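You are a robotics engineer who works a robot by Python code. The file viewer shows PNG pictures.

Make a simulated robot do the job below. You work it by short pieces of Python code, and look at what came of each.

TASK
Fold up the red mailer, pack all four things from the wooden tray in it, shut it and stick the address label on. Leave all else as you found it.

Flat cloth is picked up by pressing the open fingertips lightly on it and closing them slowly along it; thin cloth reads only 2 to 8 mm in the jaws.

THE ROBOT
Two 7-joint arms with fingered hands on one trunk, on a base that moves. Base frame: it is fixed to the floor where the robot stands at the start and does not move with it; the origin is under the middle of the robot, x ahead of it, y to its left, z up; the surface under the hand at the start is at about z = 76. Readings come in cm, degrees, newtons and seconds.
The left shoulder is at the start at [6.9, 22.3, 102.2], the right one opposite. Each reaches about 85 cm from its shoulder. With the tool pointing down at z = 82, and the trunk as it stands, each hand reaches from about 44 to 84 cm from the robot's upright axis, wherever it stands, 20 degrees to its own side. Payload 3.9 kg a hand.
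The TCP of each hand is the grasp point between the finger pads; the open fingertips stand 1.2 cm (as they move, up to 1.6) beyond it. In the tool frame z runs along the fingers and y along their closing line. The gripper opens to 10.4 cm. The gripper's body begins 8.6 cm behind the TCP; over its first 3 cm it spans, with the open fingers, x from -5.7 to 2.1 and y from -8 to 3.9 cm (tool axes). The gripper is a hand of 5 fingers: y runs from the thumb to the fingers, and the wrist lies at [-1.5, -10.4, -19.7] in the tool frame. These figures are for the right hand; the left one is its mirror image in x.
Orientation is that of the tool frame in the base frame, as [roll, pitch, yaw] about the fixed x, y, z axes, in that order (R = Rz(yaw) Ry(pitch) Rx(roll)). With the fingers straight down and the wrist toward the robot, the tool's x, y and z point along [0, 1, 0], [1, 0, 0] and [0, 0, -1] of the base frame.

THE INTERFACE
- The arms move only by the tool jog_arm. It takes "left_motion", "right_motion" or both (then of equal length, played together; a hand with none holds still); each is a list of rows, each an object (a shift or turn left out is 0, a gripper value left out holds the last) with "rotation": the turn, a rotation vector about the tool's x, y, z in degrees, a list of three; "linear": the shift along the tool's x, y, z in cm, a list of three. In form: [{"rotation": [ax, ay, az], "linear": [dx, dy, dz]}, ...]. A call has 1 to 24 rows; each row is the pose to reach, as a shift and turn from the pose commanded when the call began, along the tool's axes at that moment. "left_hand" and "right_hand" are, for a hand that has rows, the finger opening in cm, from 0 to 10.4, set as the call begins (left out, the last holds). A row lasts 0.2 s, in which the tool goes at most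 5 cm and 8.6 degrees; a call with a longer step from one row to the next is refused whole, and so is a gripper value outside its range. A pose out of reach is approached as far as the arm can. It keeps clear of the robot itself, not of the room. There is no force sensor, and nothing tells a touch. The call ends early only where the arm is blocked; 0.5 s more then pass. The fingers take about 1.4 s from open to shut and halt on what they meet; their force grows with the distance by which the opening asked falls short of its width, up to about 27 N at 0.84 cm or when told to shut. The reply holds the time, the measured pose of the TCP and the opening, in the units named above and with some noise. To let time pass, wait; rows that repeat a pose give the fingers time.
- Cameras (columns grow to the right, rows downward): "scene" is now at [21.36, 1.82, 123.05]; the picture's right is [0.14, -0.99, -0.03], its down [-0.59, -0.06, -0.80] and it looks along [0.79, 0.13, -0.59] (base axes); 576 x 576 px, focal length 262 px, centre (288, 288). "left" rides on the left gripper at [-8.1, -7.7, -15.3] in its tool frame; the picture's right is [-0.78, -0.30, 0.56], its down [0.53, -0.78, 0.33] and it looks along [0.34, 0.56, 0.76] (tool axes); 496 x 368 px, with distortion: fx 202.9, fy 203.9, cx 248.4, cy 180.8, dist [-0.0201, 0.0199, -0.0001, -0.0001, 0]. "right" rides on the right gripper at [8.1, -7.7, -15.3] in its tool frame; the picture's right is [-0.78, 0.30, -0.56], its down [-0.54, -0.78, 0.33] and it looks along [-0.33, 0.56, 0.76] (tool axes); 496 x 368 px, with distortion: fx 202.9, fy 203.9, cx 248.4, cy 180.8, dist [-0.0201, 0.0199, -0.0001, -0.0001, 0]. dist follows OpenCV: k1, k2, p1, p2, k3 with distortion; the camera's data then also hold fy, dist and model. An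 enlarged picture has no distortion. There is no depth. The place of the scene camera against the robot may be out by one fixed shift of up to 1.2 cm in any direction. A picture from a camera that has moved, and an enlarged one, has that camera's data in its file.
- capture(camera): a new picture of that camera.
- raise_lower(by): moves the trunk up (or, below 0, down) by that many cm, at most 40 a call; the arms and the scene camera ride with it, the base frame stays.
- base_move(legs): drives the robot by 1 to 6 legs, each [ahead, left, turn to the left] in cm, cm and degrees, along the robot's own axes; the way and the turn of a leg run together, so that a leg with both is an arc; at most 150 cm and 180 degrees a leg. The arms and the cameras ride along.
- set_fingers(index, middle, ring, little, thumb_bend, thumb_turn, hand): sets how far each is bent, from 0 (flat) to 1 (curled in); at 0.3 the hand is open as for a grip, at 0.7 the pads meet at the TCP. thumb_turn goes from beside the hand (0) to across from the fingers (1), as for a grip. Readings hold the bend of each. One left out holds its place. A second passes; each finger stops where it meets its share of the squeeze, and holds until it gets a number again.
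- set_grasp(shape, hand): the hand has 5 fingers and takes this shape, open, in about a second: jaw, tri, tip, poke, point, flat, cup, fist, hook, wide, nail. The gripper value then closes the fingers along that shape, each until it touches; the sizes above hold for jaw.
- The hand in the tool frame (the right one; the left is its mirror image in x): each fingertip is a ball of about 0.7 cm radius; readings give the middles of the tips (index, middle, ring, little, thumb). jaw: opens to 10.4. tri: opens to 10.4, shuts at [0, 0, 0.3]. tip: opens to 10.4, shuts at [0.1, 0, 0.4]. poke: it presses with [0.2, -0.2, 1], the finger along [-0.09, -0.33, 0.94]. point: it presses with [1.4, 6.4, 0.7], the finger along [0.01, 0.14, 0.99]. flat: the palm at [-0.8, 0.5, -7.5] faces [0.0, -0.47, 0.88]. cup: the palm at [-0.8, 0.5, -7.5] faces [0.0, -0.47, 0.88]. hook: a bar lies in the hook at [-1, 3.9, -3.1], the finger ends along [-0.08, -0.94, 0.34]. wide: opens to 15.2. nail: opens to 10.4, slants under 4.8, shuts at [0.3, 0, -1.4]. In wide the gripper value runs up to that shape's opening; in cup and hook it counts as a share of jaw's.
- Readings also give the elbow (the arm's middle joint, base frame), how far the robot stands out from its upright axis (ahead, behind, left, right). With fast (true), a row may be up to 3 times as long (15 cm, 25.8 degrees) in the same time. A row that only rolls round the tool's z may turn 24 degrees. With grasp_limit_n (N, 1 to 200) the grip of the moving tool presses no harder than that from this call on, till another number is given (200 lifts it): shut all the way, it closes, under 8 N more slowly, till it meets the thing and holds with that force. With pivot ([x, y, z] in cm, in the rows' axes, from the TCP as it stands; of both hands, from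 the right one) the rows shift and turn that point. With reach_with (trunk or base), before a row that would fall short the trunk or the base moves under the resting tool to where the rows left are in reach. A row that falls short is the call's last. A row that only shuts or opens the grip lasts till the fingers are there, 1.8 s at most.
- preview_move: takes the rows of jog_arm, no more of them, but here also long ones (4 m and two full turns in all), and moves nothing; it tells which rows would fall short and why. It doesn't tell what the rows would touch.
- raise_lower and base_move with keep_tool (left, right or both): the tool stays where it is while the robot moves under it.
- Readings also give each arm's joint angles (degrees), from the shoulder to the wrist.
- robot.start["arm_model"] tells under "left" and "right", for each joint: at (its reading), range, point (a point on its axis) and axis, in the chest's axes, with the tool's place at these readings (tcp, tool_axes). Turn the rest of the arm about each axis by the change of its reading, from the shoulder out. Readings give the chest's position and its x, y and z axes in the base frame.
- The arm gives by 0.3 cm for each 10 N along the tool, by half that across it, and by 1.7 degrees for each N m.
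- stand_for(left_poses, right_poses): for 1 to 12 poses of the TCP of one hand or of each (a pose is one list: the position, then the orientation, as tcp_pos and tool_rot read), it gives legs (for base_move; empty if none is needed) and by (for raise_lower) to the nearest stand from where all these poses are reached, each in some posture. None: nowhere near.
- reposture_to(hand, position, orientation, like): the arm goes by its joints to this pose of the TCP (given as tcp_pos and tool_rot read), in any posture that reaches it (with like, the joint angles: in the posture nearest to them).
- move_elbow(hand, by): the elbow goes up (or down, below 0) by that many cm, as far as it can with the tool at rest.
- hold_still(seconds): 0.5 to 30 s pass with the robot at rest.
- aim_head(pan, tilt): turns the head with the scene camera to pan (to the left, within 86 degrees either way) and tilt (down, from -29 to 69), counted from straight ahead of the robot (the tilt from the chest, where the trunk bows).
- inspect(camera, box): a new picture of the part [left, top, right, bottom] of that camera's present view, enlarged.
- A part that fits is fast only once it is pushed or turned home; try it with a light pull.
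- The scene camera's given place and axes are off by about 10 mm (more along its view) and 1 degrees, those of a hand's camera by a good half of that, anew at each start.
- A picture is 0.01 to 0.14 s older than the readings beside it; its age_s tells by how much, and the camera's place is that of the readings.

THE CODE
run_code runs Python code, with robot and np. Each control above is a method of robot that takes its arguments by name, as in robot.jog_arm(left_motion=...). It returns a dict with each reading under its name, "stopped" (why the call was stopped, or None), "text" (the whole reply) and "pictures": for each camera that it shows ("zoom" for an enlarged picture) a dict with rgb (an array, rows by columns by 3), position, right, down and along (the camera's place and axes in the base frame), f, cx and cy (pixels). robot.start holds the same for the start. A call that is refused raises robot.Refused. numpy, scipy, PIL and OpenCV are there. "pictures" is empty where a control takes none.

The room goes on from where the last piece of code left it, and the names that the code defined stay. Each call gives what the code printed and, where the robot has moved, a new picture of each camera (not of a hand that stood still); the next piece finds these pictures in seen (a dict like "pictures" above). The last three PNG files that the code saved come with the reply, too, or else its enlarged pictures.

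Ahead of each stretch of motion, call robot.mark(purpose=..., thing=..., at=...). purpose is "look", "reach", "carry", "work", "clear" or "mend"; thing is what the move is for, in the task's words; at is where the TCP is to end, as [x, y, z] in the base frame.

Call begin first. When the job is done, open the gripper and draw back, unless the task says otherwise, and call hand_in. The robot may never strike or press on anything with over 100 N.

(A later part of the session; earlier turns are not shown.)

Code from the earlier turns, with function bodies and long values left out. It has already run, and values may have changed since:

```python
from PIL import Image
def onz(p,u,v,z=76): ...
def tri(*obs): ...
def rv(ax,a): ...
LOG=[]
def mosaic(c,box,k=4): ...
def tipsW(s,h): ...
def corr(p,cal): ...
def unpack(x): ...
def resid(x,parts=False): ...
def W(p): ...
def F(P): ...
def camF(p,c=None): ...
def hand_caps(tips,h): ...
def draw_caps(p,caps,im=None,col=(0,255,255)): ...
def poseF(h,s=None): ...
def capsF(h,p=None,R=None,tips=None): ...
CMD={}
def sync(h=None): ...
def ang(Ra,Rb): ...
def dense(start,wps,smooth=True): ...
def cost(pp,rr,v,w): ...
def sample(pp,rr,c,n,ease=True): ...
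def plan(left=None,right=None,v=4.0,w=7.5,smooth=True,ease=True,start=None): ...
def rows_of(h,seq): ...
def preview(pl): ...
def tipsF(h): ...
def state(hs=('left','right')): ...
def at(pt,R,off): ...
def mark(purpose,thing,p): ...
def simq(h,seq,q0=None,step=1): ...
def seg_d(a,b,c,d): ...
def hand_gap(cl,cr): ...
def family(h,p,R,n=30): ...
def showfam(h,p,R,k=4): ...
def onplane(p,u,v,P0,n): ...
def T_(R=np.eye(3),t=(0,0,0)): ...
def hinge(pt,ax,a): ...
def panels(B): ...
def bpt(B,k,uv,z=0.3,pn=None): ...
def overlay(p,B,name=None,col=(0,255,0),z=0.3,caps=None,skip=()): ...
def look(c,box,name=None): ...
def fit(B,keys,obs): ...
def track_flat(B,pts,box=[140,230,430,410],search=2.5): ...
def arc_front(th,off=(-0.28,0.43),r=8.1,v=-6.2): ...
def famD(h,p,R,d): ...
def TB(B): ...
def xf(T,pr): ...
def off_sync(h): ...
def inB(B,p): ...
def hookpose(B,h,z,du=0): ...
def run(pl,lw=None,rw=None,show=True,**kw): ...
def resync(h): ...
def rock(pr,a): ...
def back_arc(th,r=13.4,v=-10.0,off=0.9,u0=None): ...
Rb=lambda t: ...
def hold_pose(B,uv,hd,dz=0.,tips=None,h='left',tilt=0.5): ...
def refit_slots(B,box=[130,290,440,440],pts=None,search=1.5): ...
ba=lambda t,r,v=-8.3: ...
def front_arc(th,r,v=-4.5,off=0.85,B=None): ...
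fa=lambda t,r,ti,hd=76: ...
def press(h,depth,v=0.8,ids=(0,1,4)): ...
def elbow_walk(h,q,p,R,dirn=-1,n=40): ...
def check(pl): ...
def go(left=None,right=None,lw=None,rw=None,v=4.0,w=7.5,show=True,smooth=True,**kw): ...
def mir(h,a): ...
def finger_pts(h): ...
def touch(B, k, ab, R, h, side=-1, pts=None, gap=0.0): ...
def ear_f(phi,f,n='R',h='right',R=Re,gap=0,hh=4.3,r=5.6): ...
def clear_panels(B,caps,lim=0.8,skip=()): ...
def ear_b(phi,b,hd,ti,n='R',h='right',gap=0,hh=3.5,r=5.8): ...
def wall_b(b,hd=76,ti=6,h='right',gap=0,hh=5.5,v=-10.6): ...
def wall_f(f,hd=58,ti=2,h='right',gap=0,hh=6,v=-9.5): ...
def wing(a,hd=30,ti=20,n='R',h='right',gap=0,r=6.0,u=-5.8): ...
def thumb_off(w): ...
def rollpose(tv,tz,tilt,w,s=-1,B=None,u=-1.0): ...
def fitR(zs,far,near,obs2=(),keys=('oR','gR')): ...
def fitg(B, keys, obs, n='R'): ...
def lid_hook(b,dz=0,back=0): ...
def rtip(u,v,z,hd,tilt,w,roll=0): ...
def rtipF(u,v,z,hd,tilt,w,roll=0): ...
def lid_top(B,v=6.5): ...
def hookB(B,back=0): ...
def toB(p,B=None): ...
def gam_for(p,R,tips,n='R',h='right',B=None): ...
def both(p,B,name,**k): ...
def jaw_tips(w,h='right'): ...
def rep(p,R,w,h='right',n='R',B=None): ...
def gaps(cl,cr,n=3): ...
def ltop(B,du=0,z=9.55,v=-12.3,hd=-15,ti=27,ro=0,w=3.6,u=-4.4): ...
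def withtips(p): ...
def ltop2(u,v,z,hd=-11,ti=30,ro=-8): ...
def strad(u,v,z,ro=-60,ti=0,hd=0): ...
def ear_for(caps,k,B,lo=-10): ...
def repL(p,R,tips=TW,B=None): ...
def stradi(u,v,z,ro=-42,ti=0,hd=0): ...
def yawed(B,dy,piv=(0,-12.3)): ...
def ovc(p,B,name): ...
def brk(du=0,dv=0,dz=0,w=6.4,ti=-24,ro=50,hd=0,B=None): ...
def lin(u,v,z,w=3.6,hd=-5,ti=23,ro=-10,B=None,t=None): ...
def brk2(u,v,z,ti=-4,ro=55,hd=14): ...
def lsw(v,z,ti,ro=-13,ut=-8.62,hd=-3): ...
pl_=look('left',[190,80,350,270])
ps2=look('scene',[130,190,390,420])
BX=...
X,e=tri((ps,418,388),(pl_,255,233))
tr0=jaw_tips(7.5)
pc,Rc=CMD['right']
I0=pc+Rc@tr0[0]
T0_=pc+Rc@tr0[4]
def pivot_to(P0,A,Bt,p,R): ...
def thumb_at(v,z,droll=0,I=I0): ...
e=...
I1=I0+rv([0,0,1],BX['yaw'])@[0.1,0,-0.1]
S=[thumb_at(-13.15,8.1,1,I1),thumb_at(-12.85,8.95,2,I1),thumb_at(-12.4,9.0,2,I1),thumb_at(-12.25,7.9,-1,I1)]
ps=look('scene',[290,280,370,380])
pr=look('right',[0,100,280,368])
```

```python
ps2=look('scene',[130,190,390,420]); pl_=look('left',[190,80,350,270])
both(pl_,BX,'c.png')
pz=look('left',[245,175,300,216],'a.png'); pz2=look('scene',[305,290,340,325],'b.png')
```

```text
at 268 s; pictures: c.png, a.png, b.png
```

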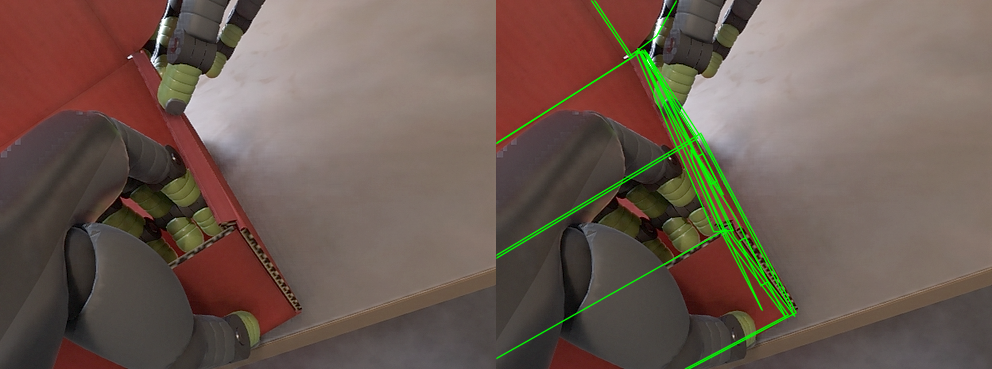

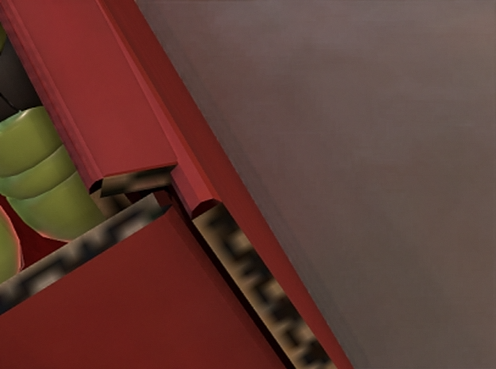

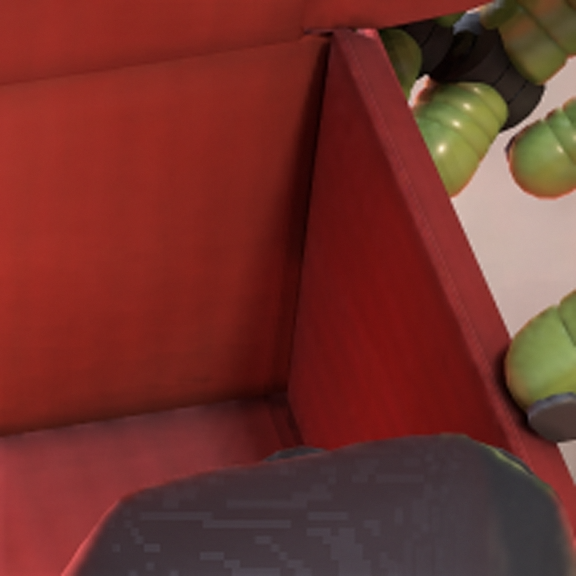

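```python
BX=fit(dict(BX,sR=66),['u','v','yaw','f','b','l','oR','iR'],[(pz2,'iR',(7.3,-29.15,0),(288,398)),(pz2,'iR',(7.65,-21.4,0),(333,31)),(pz2,'oR',(8,-20.65,0),(381,32)),(ps,'oR',(-8,-20.65,0),(418,388)),
 (pl_,'oR',(-8,-12.65,0),(302,310)),(pl_,'oR',(-8,-20.65,0),(249,229)),(pl_,'f',(-16.05,-12.25,0.15),(236,228)),(pl_,'oR',(8,-20.65,0),(144,50)),(pl_,'b',(15.95,-11.5),(129,58)),
 (pr,'slotLf',(5.78,11.9),(199,121)),(pr,'slotLn',(-5.78,11.9),(153,212)),(pr,'b',(15.95,11.5),(150,73))])
print(toB(bpt(BX,'iR',(4.2,-29.5),0.15)).round(2))
Rz=rv([0,0,1],BX['yaw'])
mark('work','red mailer: right inner wall',CMD['left'][0]+Rz@[0,-0.45,-0.2])
go(left=[(CMD['left'][0]+Rz@[0,-0.45,-0.2],CMD['left'][1])],right=[(CMD['right'][0]+Rz@[0,0.1,-0.25],CMD['right'][1])],v=0.15)
print(LOG[-1][-400:])
print([toB(t).round(2).tolist() for t in tipsF('left')],[toB(t).round(2).tolist() for t in tipsF('right')])
pz=look('left',[245,175,300,216],'a.png'); pz2=look('scene',[305,290,340,325],'b.png')
```

```text
fit {'u': -14.83, 'v': -0.43, 'yaw': 11.78, 'f': 91.23, 'b': 88.73, 'l': 5.94, 'oR': 90.11, 'iR': 114.13} res [0.05 0.14 0.09 0.1  0.16 0.06 0.08 0.06 0.28 0.1  0.13 0.31]
[  4.2  -11.98   0.35]
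left t 269.4 F [-18.23 -11.79   3.68] err [-0.12  0.44  0.06] 0.7 deg w 3.48 q [78.5, 7.9, -98.4, 100.7, 22.8, -82.4, 110.1] elbowF [-32.  23.  25.]
   tipsF [[-15.89, -12.02, 3.75], [-16.01, -10.63, 3.45], [-16.55, -8.97, 3.32], [-16.55, -7.32, 4.21], [-21.1, -11.98, 2.72]] tool [[-0.37, 2.29, 0.4], [1.06, 2.25, 0.37], [2.73, 1.85, 0.05], [4.14, 2.15, -1.15], [0.19, -2.99, 0.44]]
right t 269.4 F [ -7.65 -12.04   7.74] err [ 0.62 -0.52  1.06] 0.5 deg w 7.3 q [80.7, 38.2, -90.2, 67.0, 130.8, -44.4, 12.2] elbowF [-36. -43.  28.]
   tipsF [[-3.72, -10.09, 6.79], [-3.85, -11.27, 5.55], [-3.68, -12.55, 4.52], [-3.6, -14.5, 4.26], [-11.89, -12.98, 8.93]] tool [[0.58, 4.43, 0.45], [-1.13, 4.29, 0.37], [-2.74, 4.35, -0.01], [-4.17, 3.93, -1.29], [0.25, -4.49, 0.25]]
s allow a turn about the tool's z of: [200.0, -100.0]
right joints allow a turn about the tool's z of: [100.0, -60.0]
trunk travel left (down, up): [-22.9, 16.3]
robot x, y, heading: [-0.7, 50.82, -6.4]
stands out: [66.8, 40.3, 30.3, 47.6]
chest position: [-0.76, 50.38, 111.33]
chest axes: [[0.9895, -0.1075, -0.0967], [0.1081, 0.9941, 0.0009], [0.0961, -0.0113, 0.9953]]
head pan, tilt: [0.1, 38.1]
[[-3.4, -11.13, 3.75], [-3.24, -9.74, 3.45], [-3.43, -8.01, 3.32], [-3.09, -6.4, 4.21], [-8.49, -10.02, 2.72]] [[8.91, -11.72, 6.79], [8.54, -12.86, 5.55], [8.45, -14.14, 4.52], [8.12, -16.07, 4.26], [0.32, -12.88, 8.93]]
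at 269 s; pictures: scene, a.png, b.png
```

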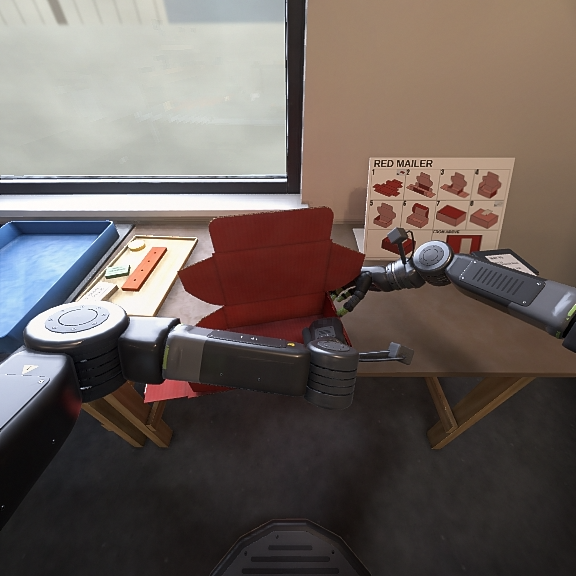

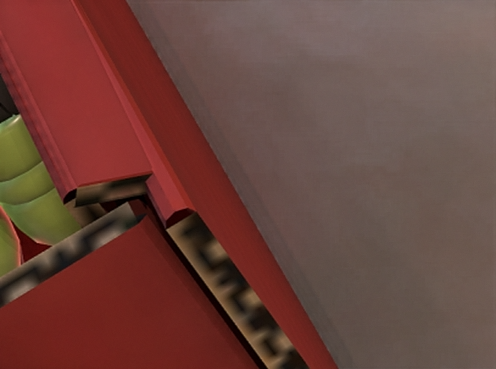

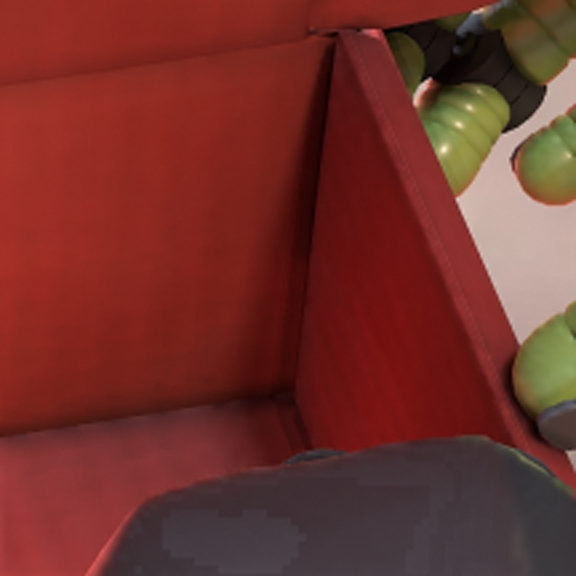

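```python
mark('work','red mailer: top of the right side wall',CMD['right'][0]+Rz@[0,0.6,-0.6])
go(left=[(CMD['left'][0]+Rz@[0,0.22,0],CMD['left'][1])],right=[(CMD['right'][0]+Rz@[0,0.2,0.65],CMD['right'][1]),(CMD['right'][0]+Rz@[0,0.65,0.75],CMD['right'][1])],v=0.25)
print([toB(t).round(2).tolist() for t in tipsF('left')[[0,4]]],[toB(t).round(2).tolist() for t in tipsF('right')[[0,4]]])
pz=look('left',[245,175,300,216],'a.png'); pz2=look('scene',[305,290,345,330],'b.png'); pz3=look('right',[190,230,260,290],'c.png')
```

```text
left t 271.1 F [-18.25 -11.85   3.74] err [-0.1   0.16  0.12] 0.5 deg w 3.46 q [79.2, 8.2, -99.1, 101.1, 23.1, -82.0, 110.8] elbowF [-31.  23.  26.]
   tipsF [[-15.91, -12.1, 3.81], [-16.03, -10.7, 3.51], [-16.56, -9.04, 3.38], [-16.56, -7.39, 4.26], [-21.12, -12.16, 2.85]] tool [[-0.37, 2.29, 0.4], [1.06, 2.25, 0.37], [2.73, 1.85, 0.05], [4.14, 2.15, -1.15], [0.05, -2.99, 0.4]]
right t 271.1 F [ -7.77 -11.51   8.13] err [ 0.63 -0.63  0.7 ] 0.6 deg w 7.41 q [81.4, 38.3, -90.6, 68.5, 129.7, -43.7, 13.8] elbowF [-36. -43.  28.]
   tipsF [[-3.84, -9.54, 7.19], [-3.91, -10.71, 5.89], [-3.78, -12.01, 4.93], [-3.69, -13.96, 4.69], [-11.98, -12.74, 8.89]] tool [[0.58, 4.43, 0.45], [-1.17, 4.36, 0.4], [-2.74, 4.35, -0.01], [-4.17, 3.93, -1.29], [-0.24, -4.44, 0.28]]
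[[-3.44, -11.2, 3.81], [-8.55, -10.2, 2.85]] [[8.89, -11.16, 7.19], [0.27, -12.64, 8.89]]
at 271 s; pictures: scene, right, a.png, b.png, c.png
```

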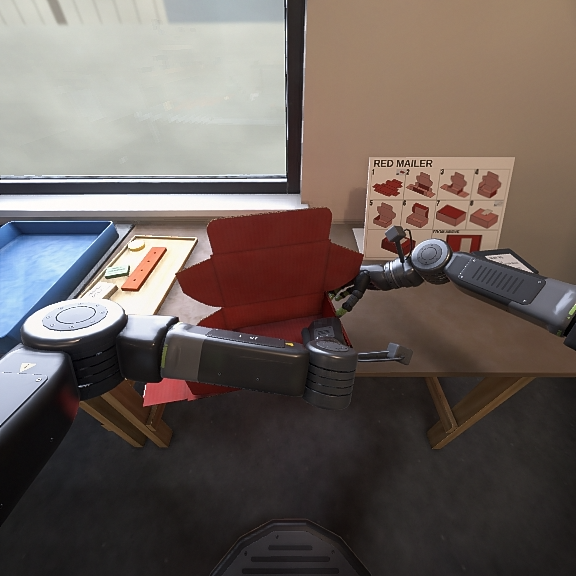

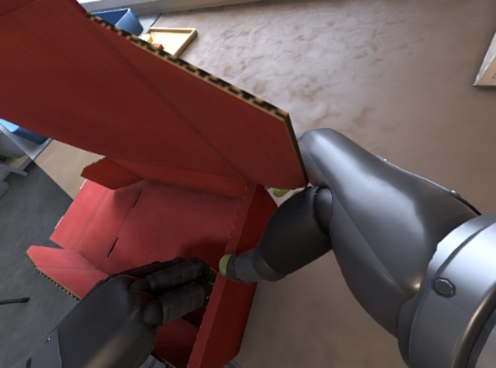

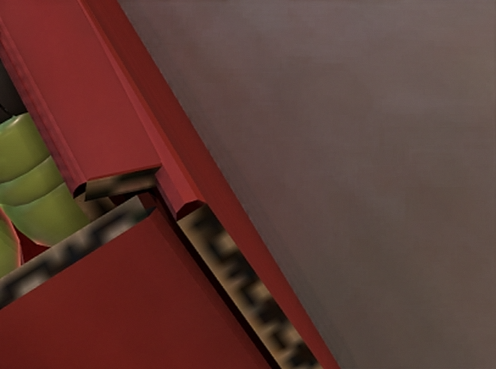

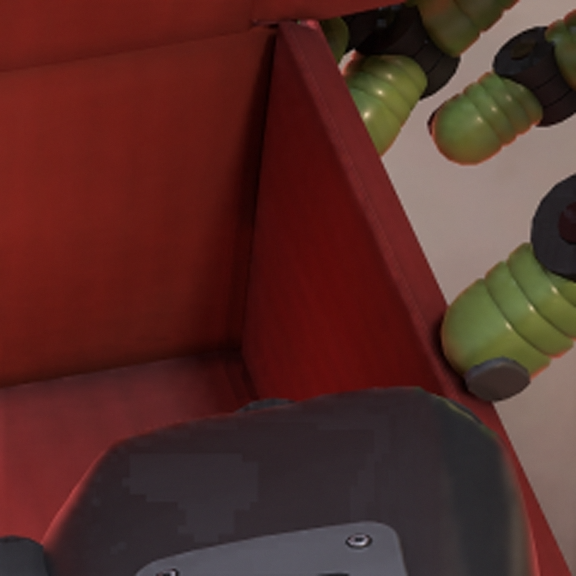

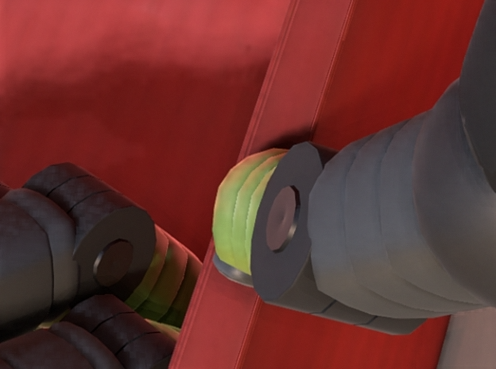

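```python
def ridge():
    a=look('left',[200,90,250,127]); b=look('left',[245,175,300,216]); c=look('scene',[312,286,336,310]); d=look('scene',[340,335,364,359])
    Image.fromarray(np.clip((np.hstack([a['rgb'],b['rgb']])/255.)**0.7*280,0,255).astype(np.uint8)).save('a.png'); Image.fromarray(np.clip((np.hstack([c['rgb'],d['rgb']])/255.)**0.7*280,0,255).astype(np.uint8)).save('b.png')
    return a,b,c,d
za,zb,zc,zd=ridge(); print(toB(CMD['right'][0]+CMD['right'][1]@np.array([0,-4.55,0.3])))
```

```text
[ -0.29957131 -11.70448292   8.38066798]
at 271 s; pictures: a.png, b.png
```

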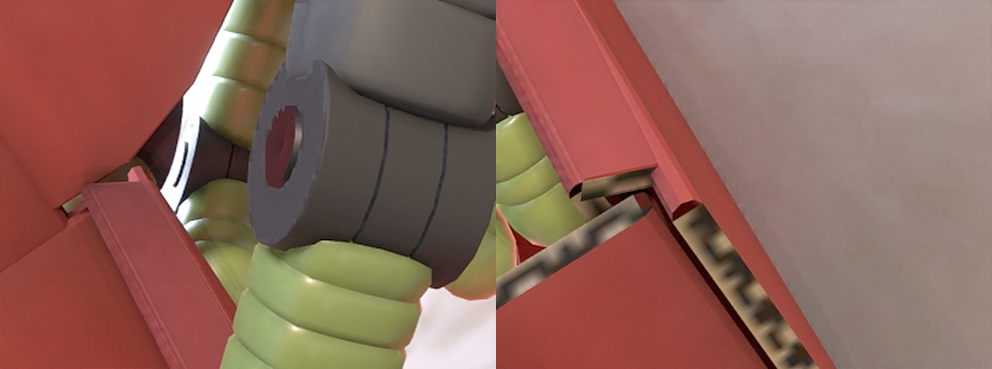

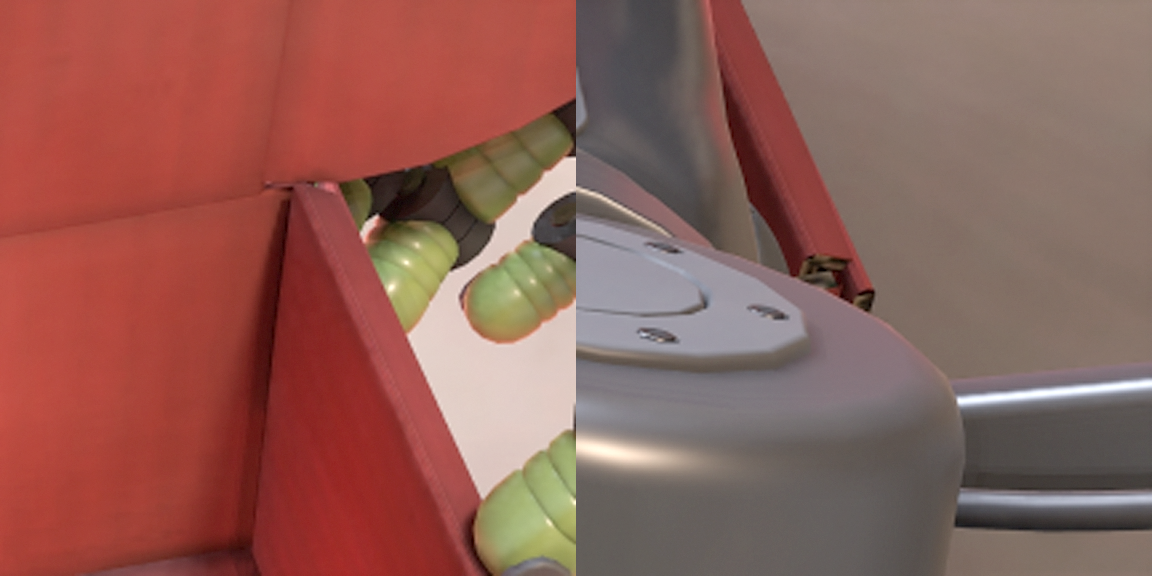

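```python
Q={}
for n,a,b in [('back top',(za,89,184),(zc,298,184)),('back foot',(za,130,182),(zc,335,196)),('front top',(zb,84,183),(zd,233,257)),('front foot',(zb,160,165),(zd,272,260))]:
    X,e=tri(a,b); Q[n]=X; print(n,toB(X).round(2),e)
print(toB(tipsF('right')[4]).round(2))
```

```text
back top [  7.4  -11.66   8.85] [0.03, 0.03]
back foot [  7.12 -12.12   8.75] [0.0, 0.0]
front top [ -7.73 -11.82   8.87] [0.07, 0.07]
front foot [ -7.73 -12.36   8.63] [0.06, 0.06]
[  0.27 -12.64   8.89]
at 271 s; pictures: none, as the robot has not moved
```

```python
pc,Rc=CMD['right']
go(right=[(pc+Rz@[0,-0.25,0.7],Rc),(pc+Rz@[0.1,-0.35,1.05],Rc),(pc+Rz@[0.1,-0.35,0.5],Rc),(pc+Rz@[0,0.0,-0.9],Rc)],v=0.35,smooth=False); state(['left'])
print([toB(t).round(2).tolist() for t in tipsF('left')[[0,4]]],[toB(t).round(2).tolist() for t in tipsF('right')[[0,4]]])
za,zb,zc,zd=ridge(); pz2=look('scene',[305,290,345,330],'c.png')
```

```text
right t 273.5 F [ -7.62 -11.6    7.85] err [ 0.78 -0.72  1.32] 0.7 deg w 7.24 q [81.7, 37.7, -91.7, 67.1, 131.7, -43.8, 12.2] elbowF [-36. -43.  28.]
   tipsF [[-3.8, -9.68, 6.97], [-3.77, -10.8, 5.6], [-3.64, -12.09, 4.62], [-3.56, -14.04, 4.37], [-12.1, -12.75, 9.05]] tool [[0.6, 4.3, 0.41], [-1.17, 4.36, 0.4], [-2.74, 4.35, -0.01], [-4.17, 3.93, -1.29], [0.14, -4.77, 0.21]]
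left t 273.5 F [-18.27 -11.91   3.64] err [-0.12  0.11  0.02] 0.6 deg w 3.47 q [79.1, 8.1, -99.1, 100.9, 23.1, -81.9, 110.8] elbowF [-32.  23.  25.]
   tipsF [[-15.82, -12.16, 3.81], [-16.05, -10.75, 3.41], [-16.59, -9.09, 3.27], [-16.59, -7.44, 4.16], [-21.16, -12.21, 2.77]] tool [[-0.41, 2.42, 0.32], [1.06, 2.25, 0.37], [2.73, 1.85, 0.05], [4.14, 2.15, -1.15], [0.05, -3.0, 0.38]]
[[-3.36, -11.28, 3.81], [-8.6, -10.24, 2.77]] [[8.91, -11.31, 6.97], [0.16, -12.61, 9.05]]
at 274 s; pictures: scene, a.png, b.png, c.png
```

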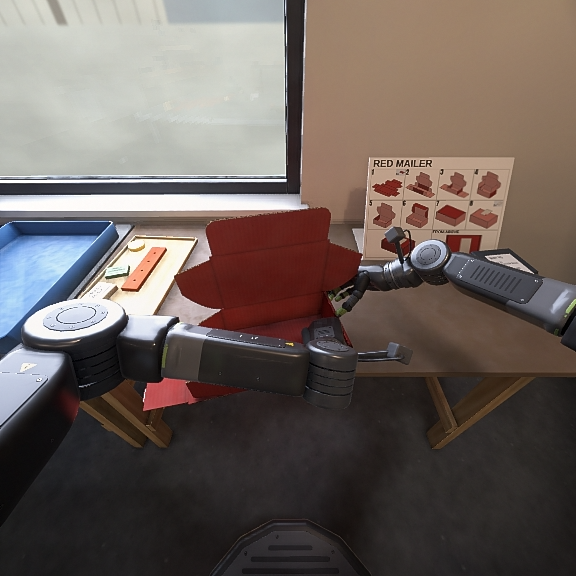

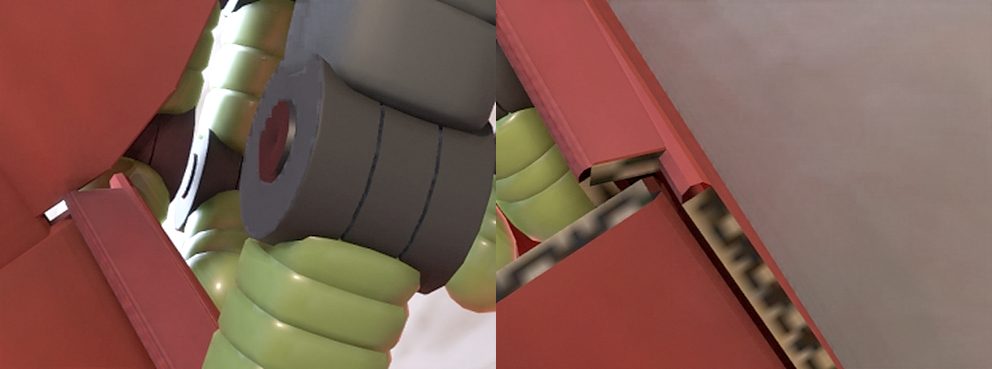

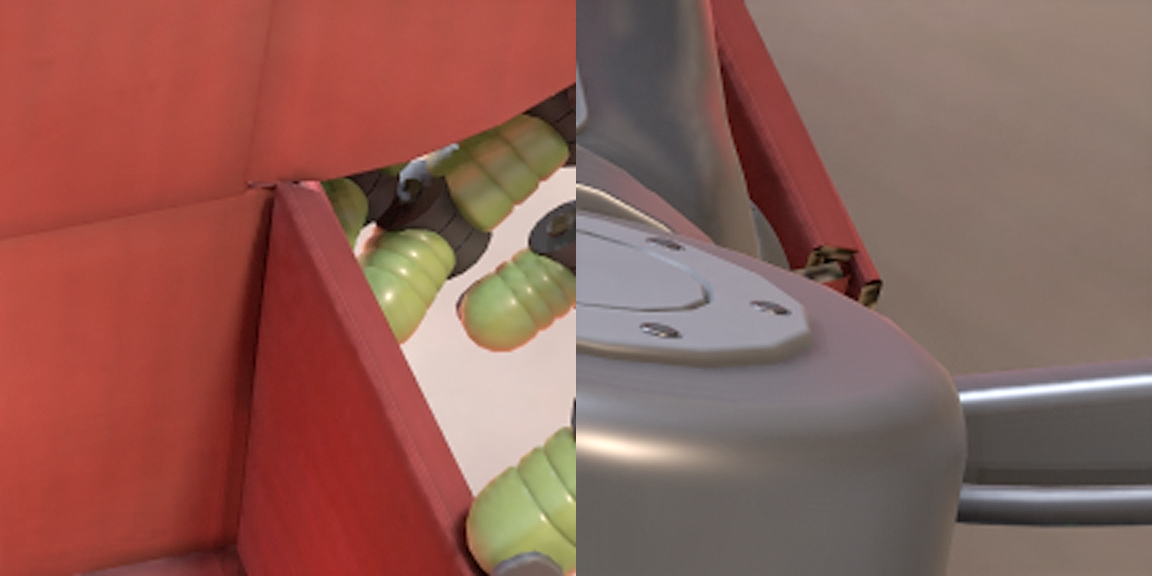

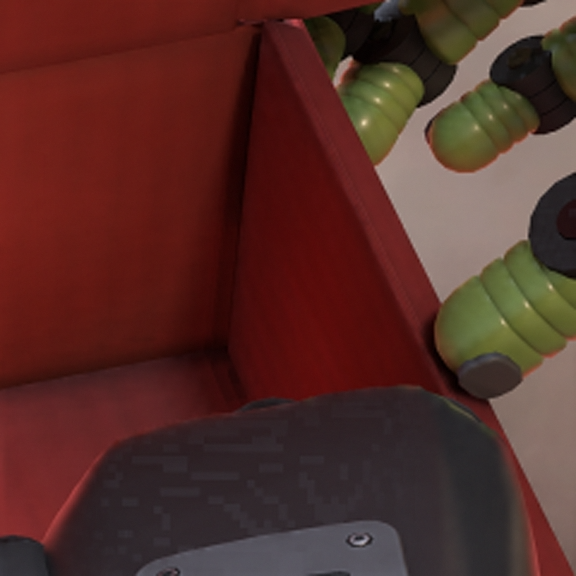

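```python
go(right=[(pc+Rz@[0,-0.2,0.6],Rc),(pc+Rz@[0.1,-0.1,1.25],Rc),(pc+Rz@[0.15,0.45,1.25],Rc),(pc+Rz@[0.15,0.45,0.5],Rc),(pc+Rz@[0,0.65,-0.6],Rc)],v=0.4,smooth=False); state(['left'])
print([toB(t).round(2).tolist() for t in tipsF('left')[[0,4]]],[toB(t).round(2).tolist() for t in tipsF('right')[[0,1,2,4]]])
za,zb,zc,zd=ridge(); pz2=look('scene',[305,290,345,330],'c.png')
```

```text
right t 276.8 F [ -8.14 -10.34   7.57] err [ 0.4  -0.1   0.74] 0.7 deg w 7.5 q [81.1, 38.1, -91.9, 70.7, 129.1, -39.9, 15.2] elbowF [-36. -43.  28.]
   tipsF [[-4.12, -8.43, 6.72], [-4.07, -9.46, 5.4], [-4.0, -10.9, 4.37], [-3.33, -12.85, 3.94], [-12.63, -11.22, 8.62]] tool [[0.61, 4.47, 0.42], [-1.06, 4.55, 0.43], [-2.77, 4.47, -0.03], [-4.33, 4.66, -1.43], [0.2, -4.68, 0.38]]
left t 276.8 F [-18.13 -12.01   3.58] err [ 0.02  0.   -0.04] 0.5 deg w 3.44 q [79.1, 7.8, -99.1, 100.7, 23.2, -81.6, 110.8] elbowF [-32.  23.  25.]
   tipsF [[-15.61, -12.4, 3.64], [-15.9, -10.87, 3.34], [-16.43, -9.21, 3.21], [-16.42, -7.55, 4.09], [-20.91, -12.49, 2.75]] tool [[-0.51, 2.46, 0.47], [1.06, 2.25, 0.37], [2.73, 1.85, 0.05], [4.14, 2.15, -1.15], [-0.14, -2.91, 0.41]]
[[-3.2, -11.56, 3.64], [-8.42, -10.56, 2.75]] [[8.85, -10.02, 6.72], [8.69, -11.04, 5.4], [8.47, -12.46, 4.37], [-0.05, -11.02, 8.62]]
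at 277 s; pictures: scene, right, a.png, b.png, c.png
```

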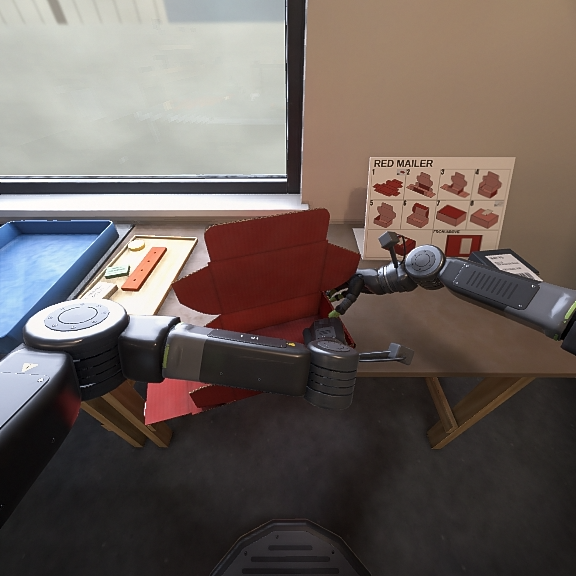

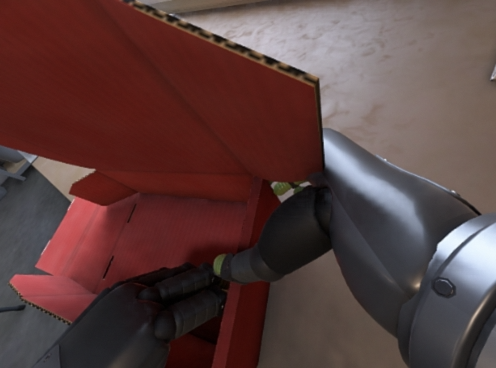

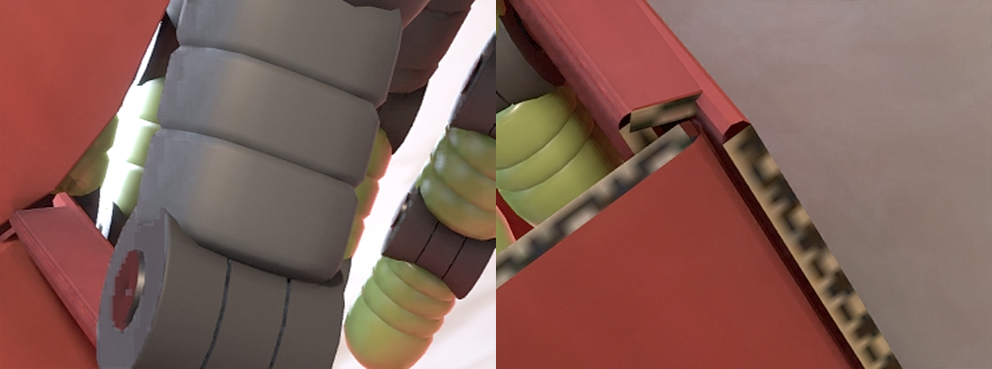

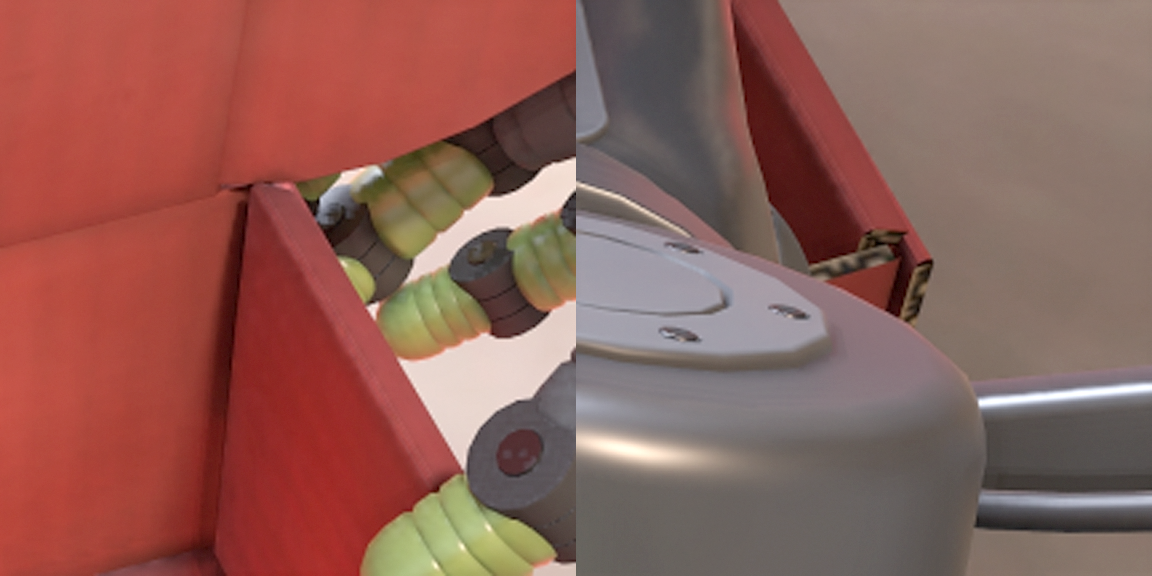

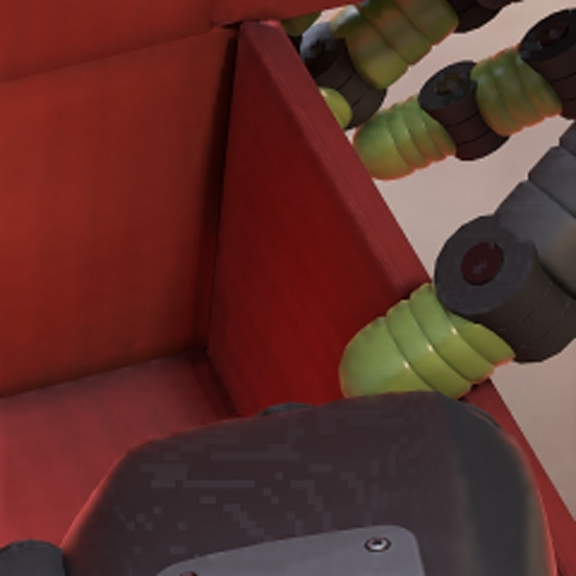

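```python
pl_=look('left',[190,80,350,270]); pr=look('right',[0,130,290,368]); ps2=look('scene',[130,190,390,440])
both(pl_,BX,'a.png'); both(pr,BX,'b.png'); both(ps2,BX,'c.png')
```

```text
at 277 s; pictures: a.png, b.png, c.png
```

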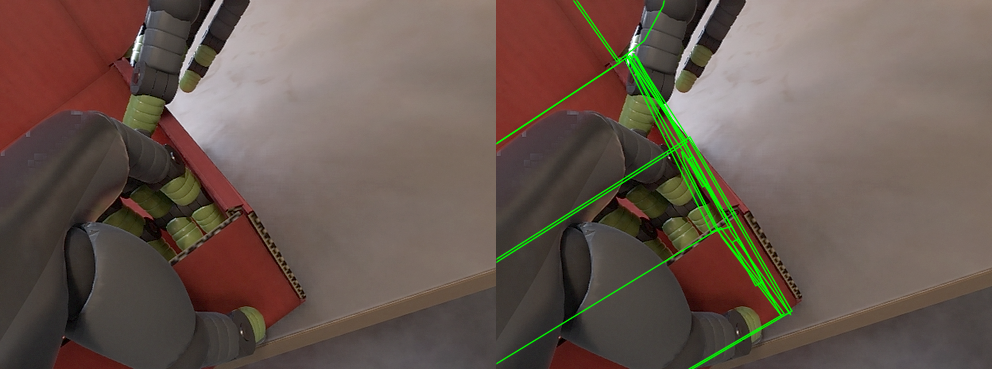

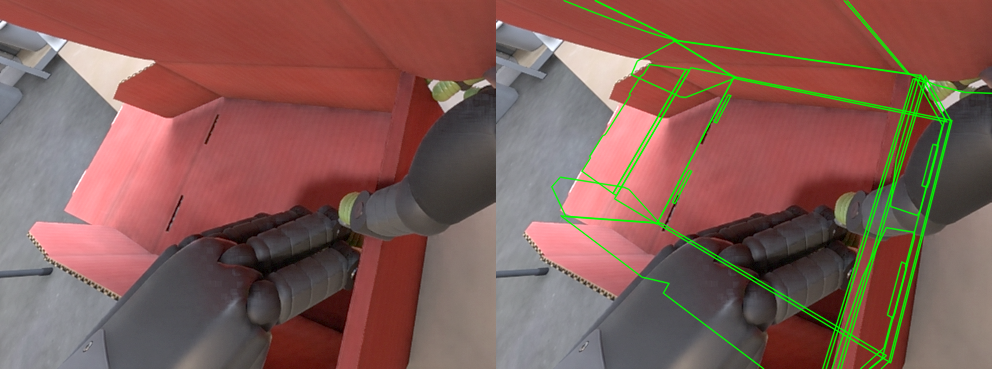

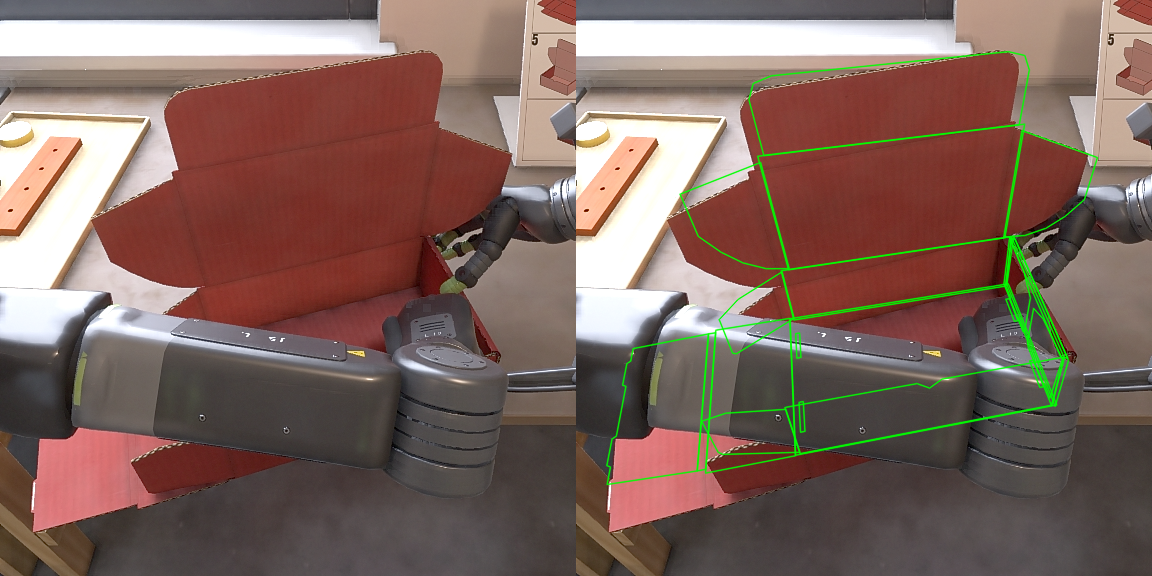

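```python
BX=fit(dict(BX,sR=72,iR=106),['u','v','yaw','f','b','l','oR','iR','efL','wR'],[(pz2,'iR',(7.3,-29.15,0),(208,352)),(pz2,'iR',(7.65,-21.4,0),(240,24)),(pz2,'oR',(8,-20.65,0),(279,22)),(zd,'oR',(-8,-20.65,0),(357,261)),
 (pl_,'oR',(-8,-12.65,0),(306,300)),(pl_,'oR',(-8,-20.65,0),(257,211)),(pl_,'f',(-16.05,-12.25,0.15),(242,212)),(pl_,'oR',(8,-20.65,0),(124,58)),
 (ps2,'iL',(-7.3,29.15),(33,532)),(ps2,'b',(15.95,11.5),(202,288)),(ps2,'l',(31.3,11.5),(173,171)),(ps2,'l',(31.3,-11.5),(439,123)),(ps2,'efL',(-14.2,19.65,0.15),(132,461)),(ps2,'wR',(28.1,-18.6),(511,154)),
 (pr,'slotLf',(5.78,11.9),(217,114)),(pr,'slotLn',(-5.78,11.9),(167,230)),(pr,'b',(15.95,11.5),(160,61)),(pr,'iR',(7.3,-29.15,0),(391,112))])
print(toB(bpt(BX,'iR',(4.2,-29.5),0.15)).round(2))
print([toB(t).round(2).tolist() for t in tipsF('left')[[0,4]]],[toB(t).round(2).tolist() for t in tipsF('right')[[0,1,2,4]]])
pz=look('right',[195,165,275,225],'a.png'); pz3=look('right',[180,305,260,365],'b.png'); both(pz2,BX,'c.png')
```

```text
fit {'u': -15.97, 'v': -0.59, 'yaw': 17.9, 'f': 91.76, 'b': 88.35, 'l': 5.55, 'oR': 89.49, 'iR': 94.73, 'efL': 6.96, 'wR': 19.87} res [1.7  0.15 0.07 0.11 0.16 0.07 0.09 0.25 0.08 0.19 0.14 0.13 0.12 0.09
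 0.16 0.05 0.12 1.47]
[  4.2  -10.08   0.52]
[[-3.28, -11.35, 3.64], [-8.36, -9.8, 2.75]] [[8.87, -11.1, 6.72], [8.6, -12.1, 5.4], [8.22, -13.49, 4.37], [-0.09, -11.15, 8.62]]
at 277 s; pictures: a.png, b.png, c.png
```

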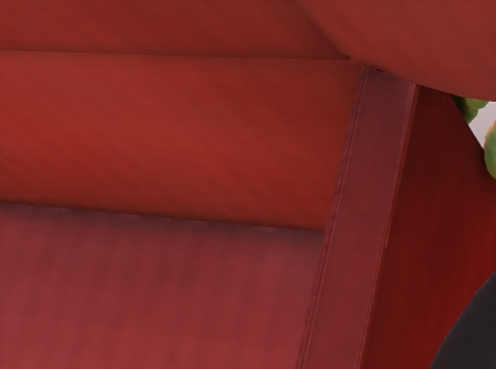

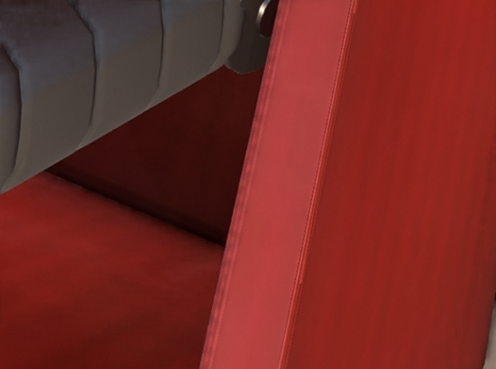

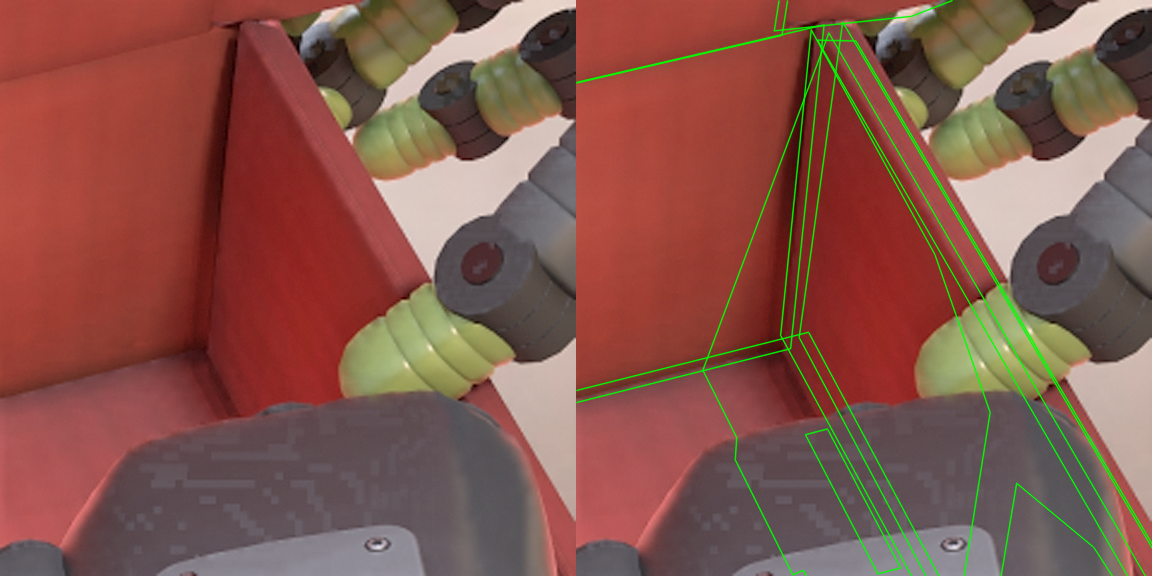

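```python
BX=fit(dict(BX,sR=72,iR=106),['u','v','yaw','f','b','l','oR','iR','efL','wR'],[(pz2,'iR',(7.3,-29.15,0),(208,352)),(pz2,'iR',(7.65,-21.4,0),(240,24)),(pz2,'oR',(8,-20.65,0),(279,22)),(zd,'oR',(-8,-20.65,0),(357,261)),
 (pl_,'oR',(-8,-12.65,0),(306,300)),(pl_,'oR',(-8,-20.65,0),(257,211)),(pl_,'f',(-16.05,-12.25,0.15),(242,212)),(pl_,'oR',(8,-20.65,0),(124,58)),
 (ps2,'iL',(-7.3,29.15),(33,532)),(ps2,'b',(15.95,11.5),(202,288)),(ps2,'l',(31.3,11.5),(173,171)),(ps2,'l',(31.3,-11.5),(439,123)),(ps2,'efL',(-14.2,19.65,0.15),(132,461)),(ps2,'wR',(28.1,-18.6),(511,154)),
 (pr,'slotLf',(5.78,11.9),(217,114)),(pr,'slotLn',(-5.78,11.9),(167,230)),(pr,'b',(15.95,11.5),(160,61))])
print(toB(bpt(BX,'iR',(4.2,-29.5),0.15)).round(2))
print([toB(t).round(2).tolist() for t in tipsF('left')[[0,4]]],[toB(t).round(2).tolist() for t in tipsF('right')[[0,1,2,4]]])
pz=look('scene',[314,310,330,326]); a=np.clip((pz['rgb']/255.)**0.6*330,0,255).astype(np.uint8); Image.fromarray(np.hstack([a,overlay(dict(pz,rgb=a),BX,z=0.0,skip=[k for k in panels(BX) if k not in('iR',)])])).save('a.png'); both(pz,BX,'b.png')
both(zb,BX,'c.png',z=0.15)
```

```text
fit {'u': -15.93, 'v': -0.59, 'yaw': 17.99, 'f': 91.4, 'b': 88.47, 'l': 5.51, 'oR': 90.01, 'iR': 108.89, 'efL': 7.13, 'wR': 20.06} res [0.03 0.17 0.09 0.04 0.14 0.02 0.07 0.17 0.06 0.19 0.16 0.13 0.1  0.1
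 0.17 0.07 0.12]
[  4.2  -12.06   0.28]
[[-3.34, -11.33, 3.64], [-8.41, -9.77, 2.75]] [[8.81, -11.1, 6.72], [8.54, -12.1, 5.4], [8.17, -13.49, 4.37], [-0.15, -11.13, 8.62]]
at 277 s; pictures: a.png, b.png, c.png
```

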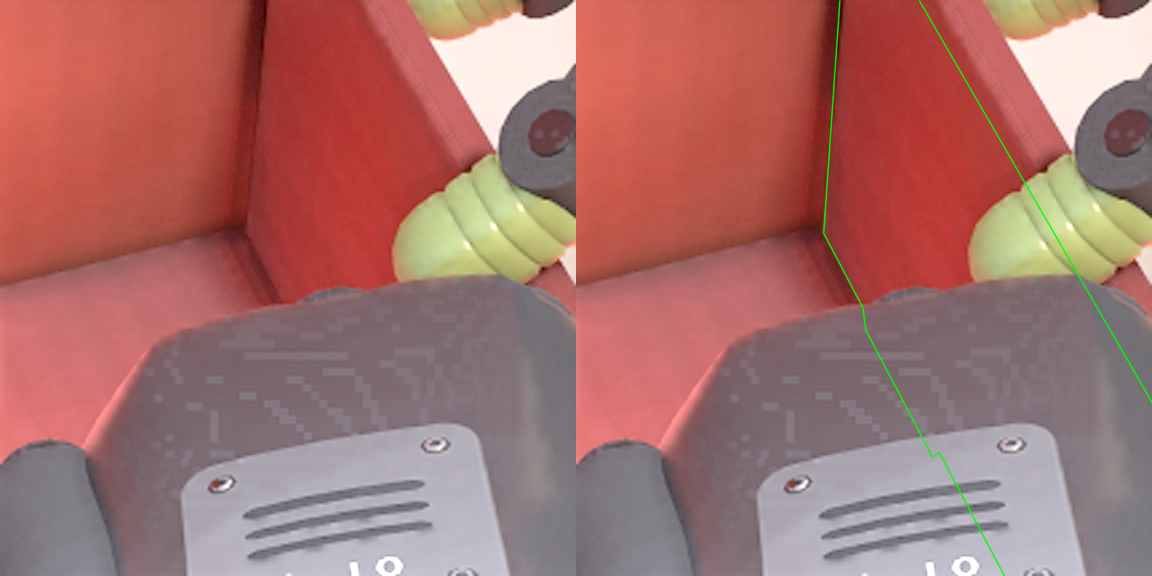

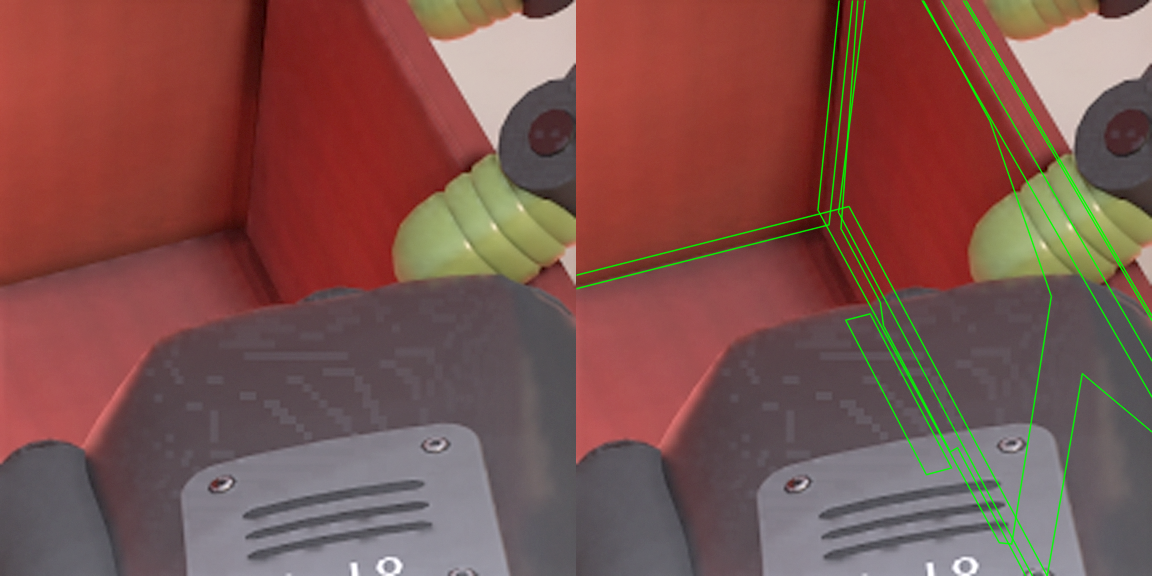

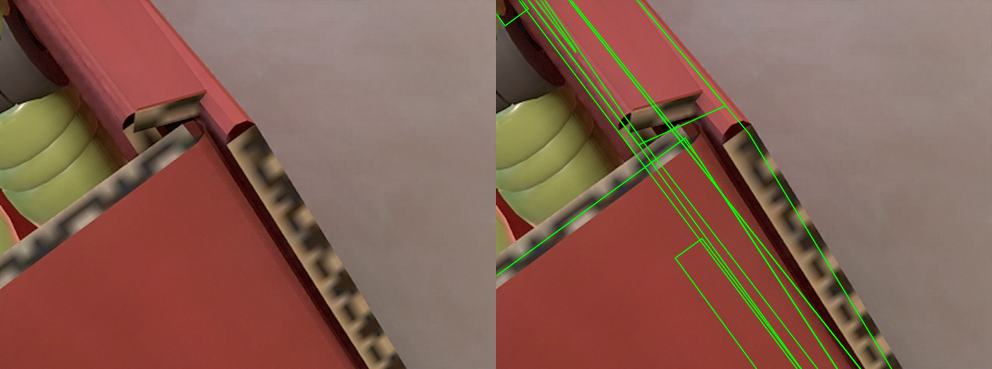

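```python
Rz=rv([0,0,1],BX['yaw']); pc,Rc=CMD['right']
mark('work','red mailer: top of the right side wall',pc+Rz@[0,0.35,-0.9])
go(right=[(pc+Rz@[0,0.35,-0.9],Rc)],v=0.25); state(['left'])
print([toB(t).round(2).tolist() for t in tipsF('left')[[0,4]]],[toB(t).round(2).tolist() for t in tipsF('right')[[0,1,2,4]]])
za,zb,zc,zd=ridge(); pz2=look('scene',[305,290,345,330],'c.png')
```

```text
right t 278.6 F [-8.02 -9.92  7.02] err [ 0.63 -0.    1.09] 0.7 deg w 7.57 q [80.6, 37.3, -91.8, 69.9, 128.9, -39.6, 15.4] elbowF [-36. -42.  28.]
   tipsF [[-4.0, -8.02, 6.15], [-4.12, -9.17, 4.89], [-3.8, -10.51, 3.78], [-3.24, -12.43, 3.36], [-12.52, -10.83, 8.09]] tool [[0.61, 4.47, 0.42], [-1.1, 4.35, 0.37], [-2.8, 4.56, -0.07], [-4.33, 4.66, -1.43], [0.17, -4.7, 0.35]]
left t 278.6 F [-18.15 -12.     3.57] err [-0.    0.01 -0.05] 0.5 deg w 3.44 q [79.0, 7.8, -99.1, 100.5, 23.2, -81.5, 110.7] elbowF [-32.  23.  25.]
   tipsF [[-15.63, -12.39, 3.63], [-15.93, -10.86, 3.33], [-16.45, -9.2, 3.2], [-16.44, -7.55, 4.08], [-20.94, -12.48, 2.74]] tool [[-0.51, 2.46, 0.47], [1.06, 2.25, 0.37], [2.73, 1.85, 0.05], [4.14, 2.15, -1.15], [-0.14, -2.91, 0.41]]
[[-3.36, -11.32, 3.63], [-8.43, -9.76, 2.74]] [[9.06, -10.75, 6.15], [8.58, -11.8, 4.89], [8.48, -13.18, 3.78], [0.08, -10.79, 8.09]]
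at 279 s; pictures: scene, right, a.png, b.png, c.png
```

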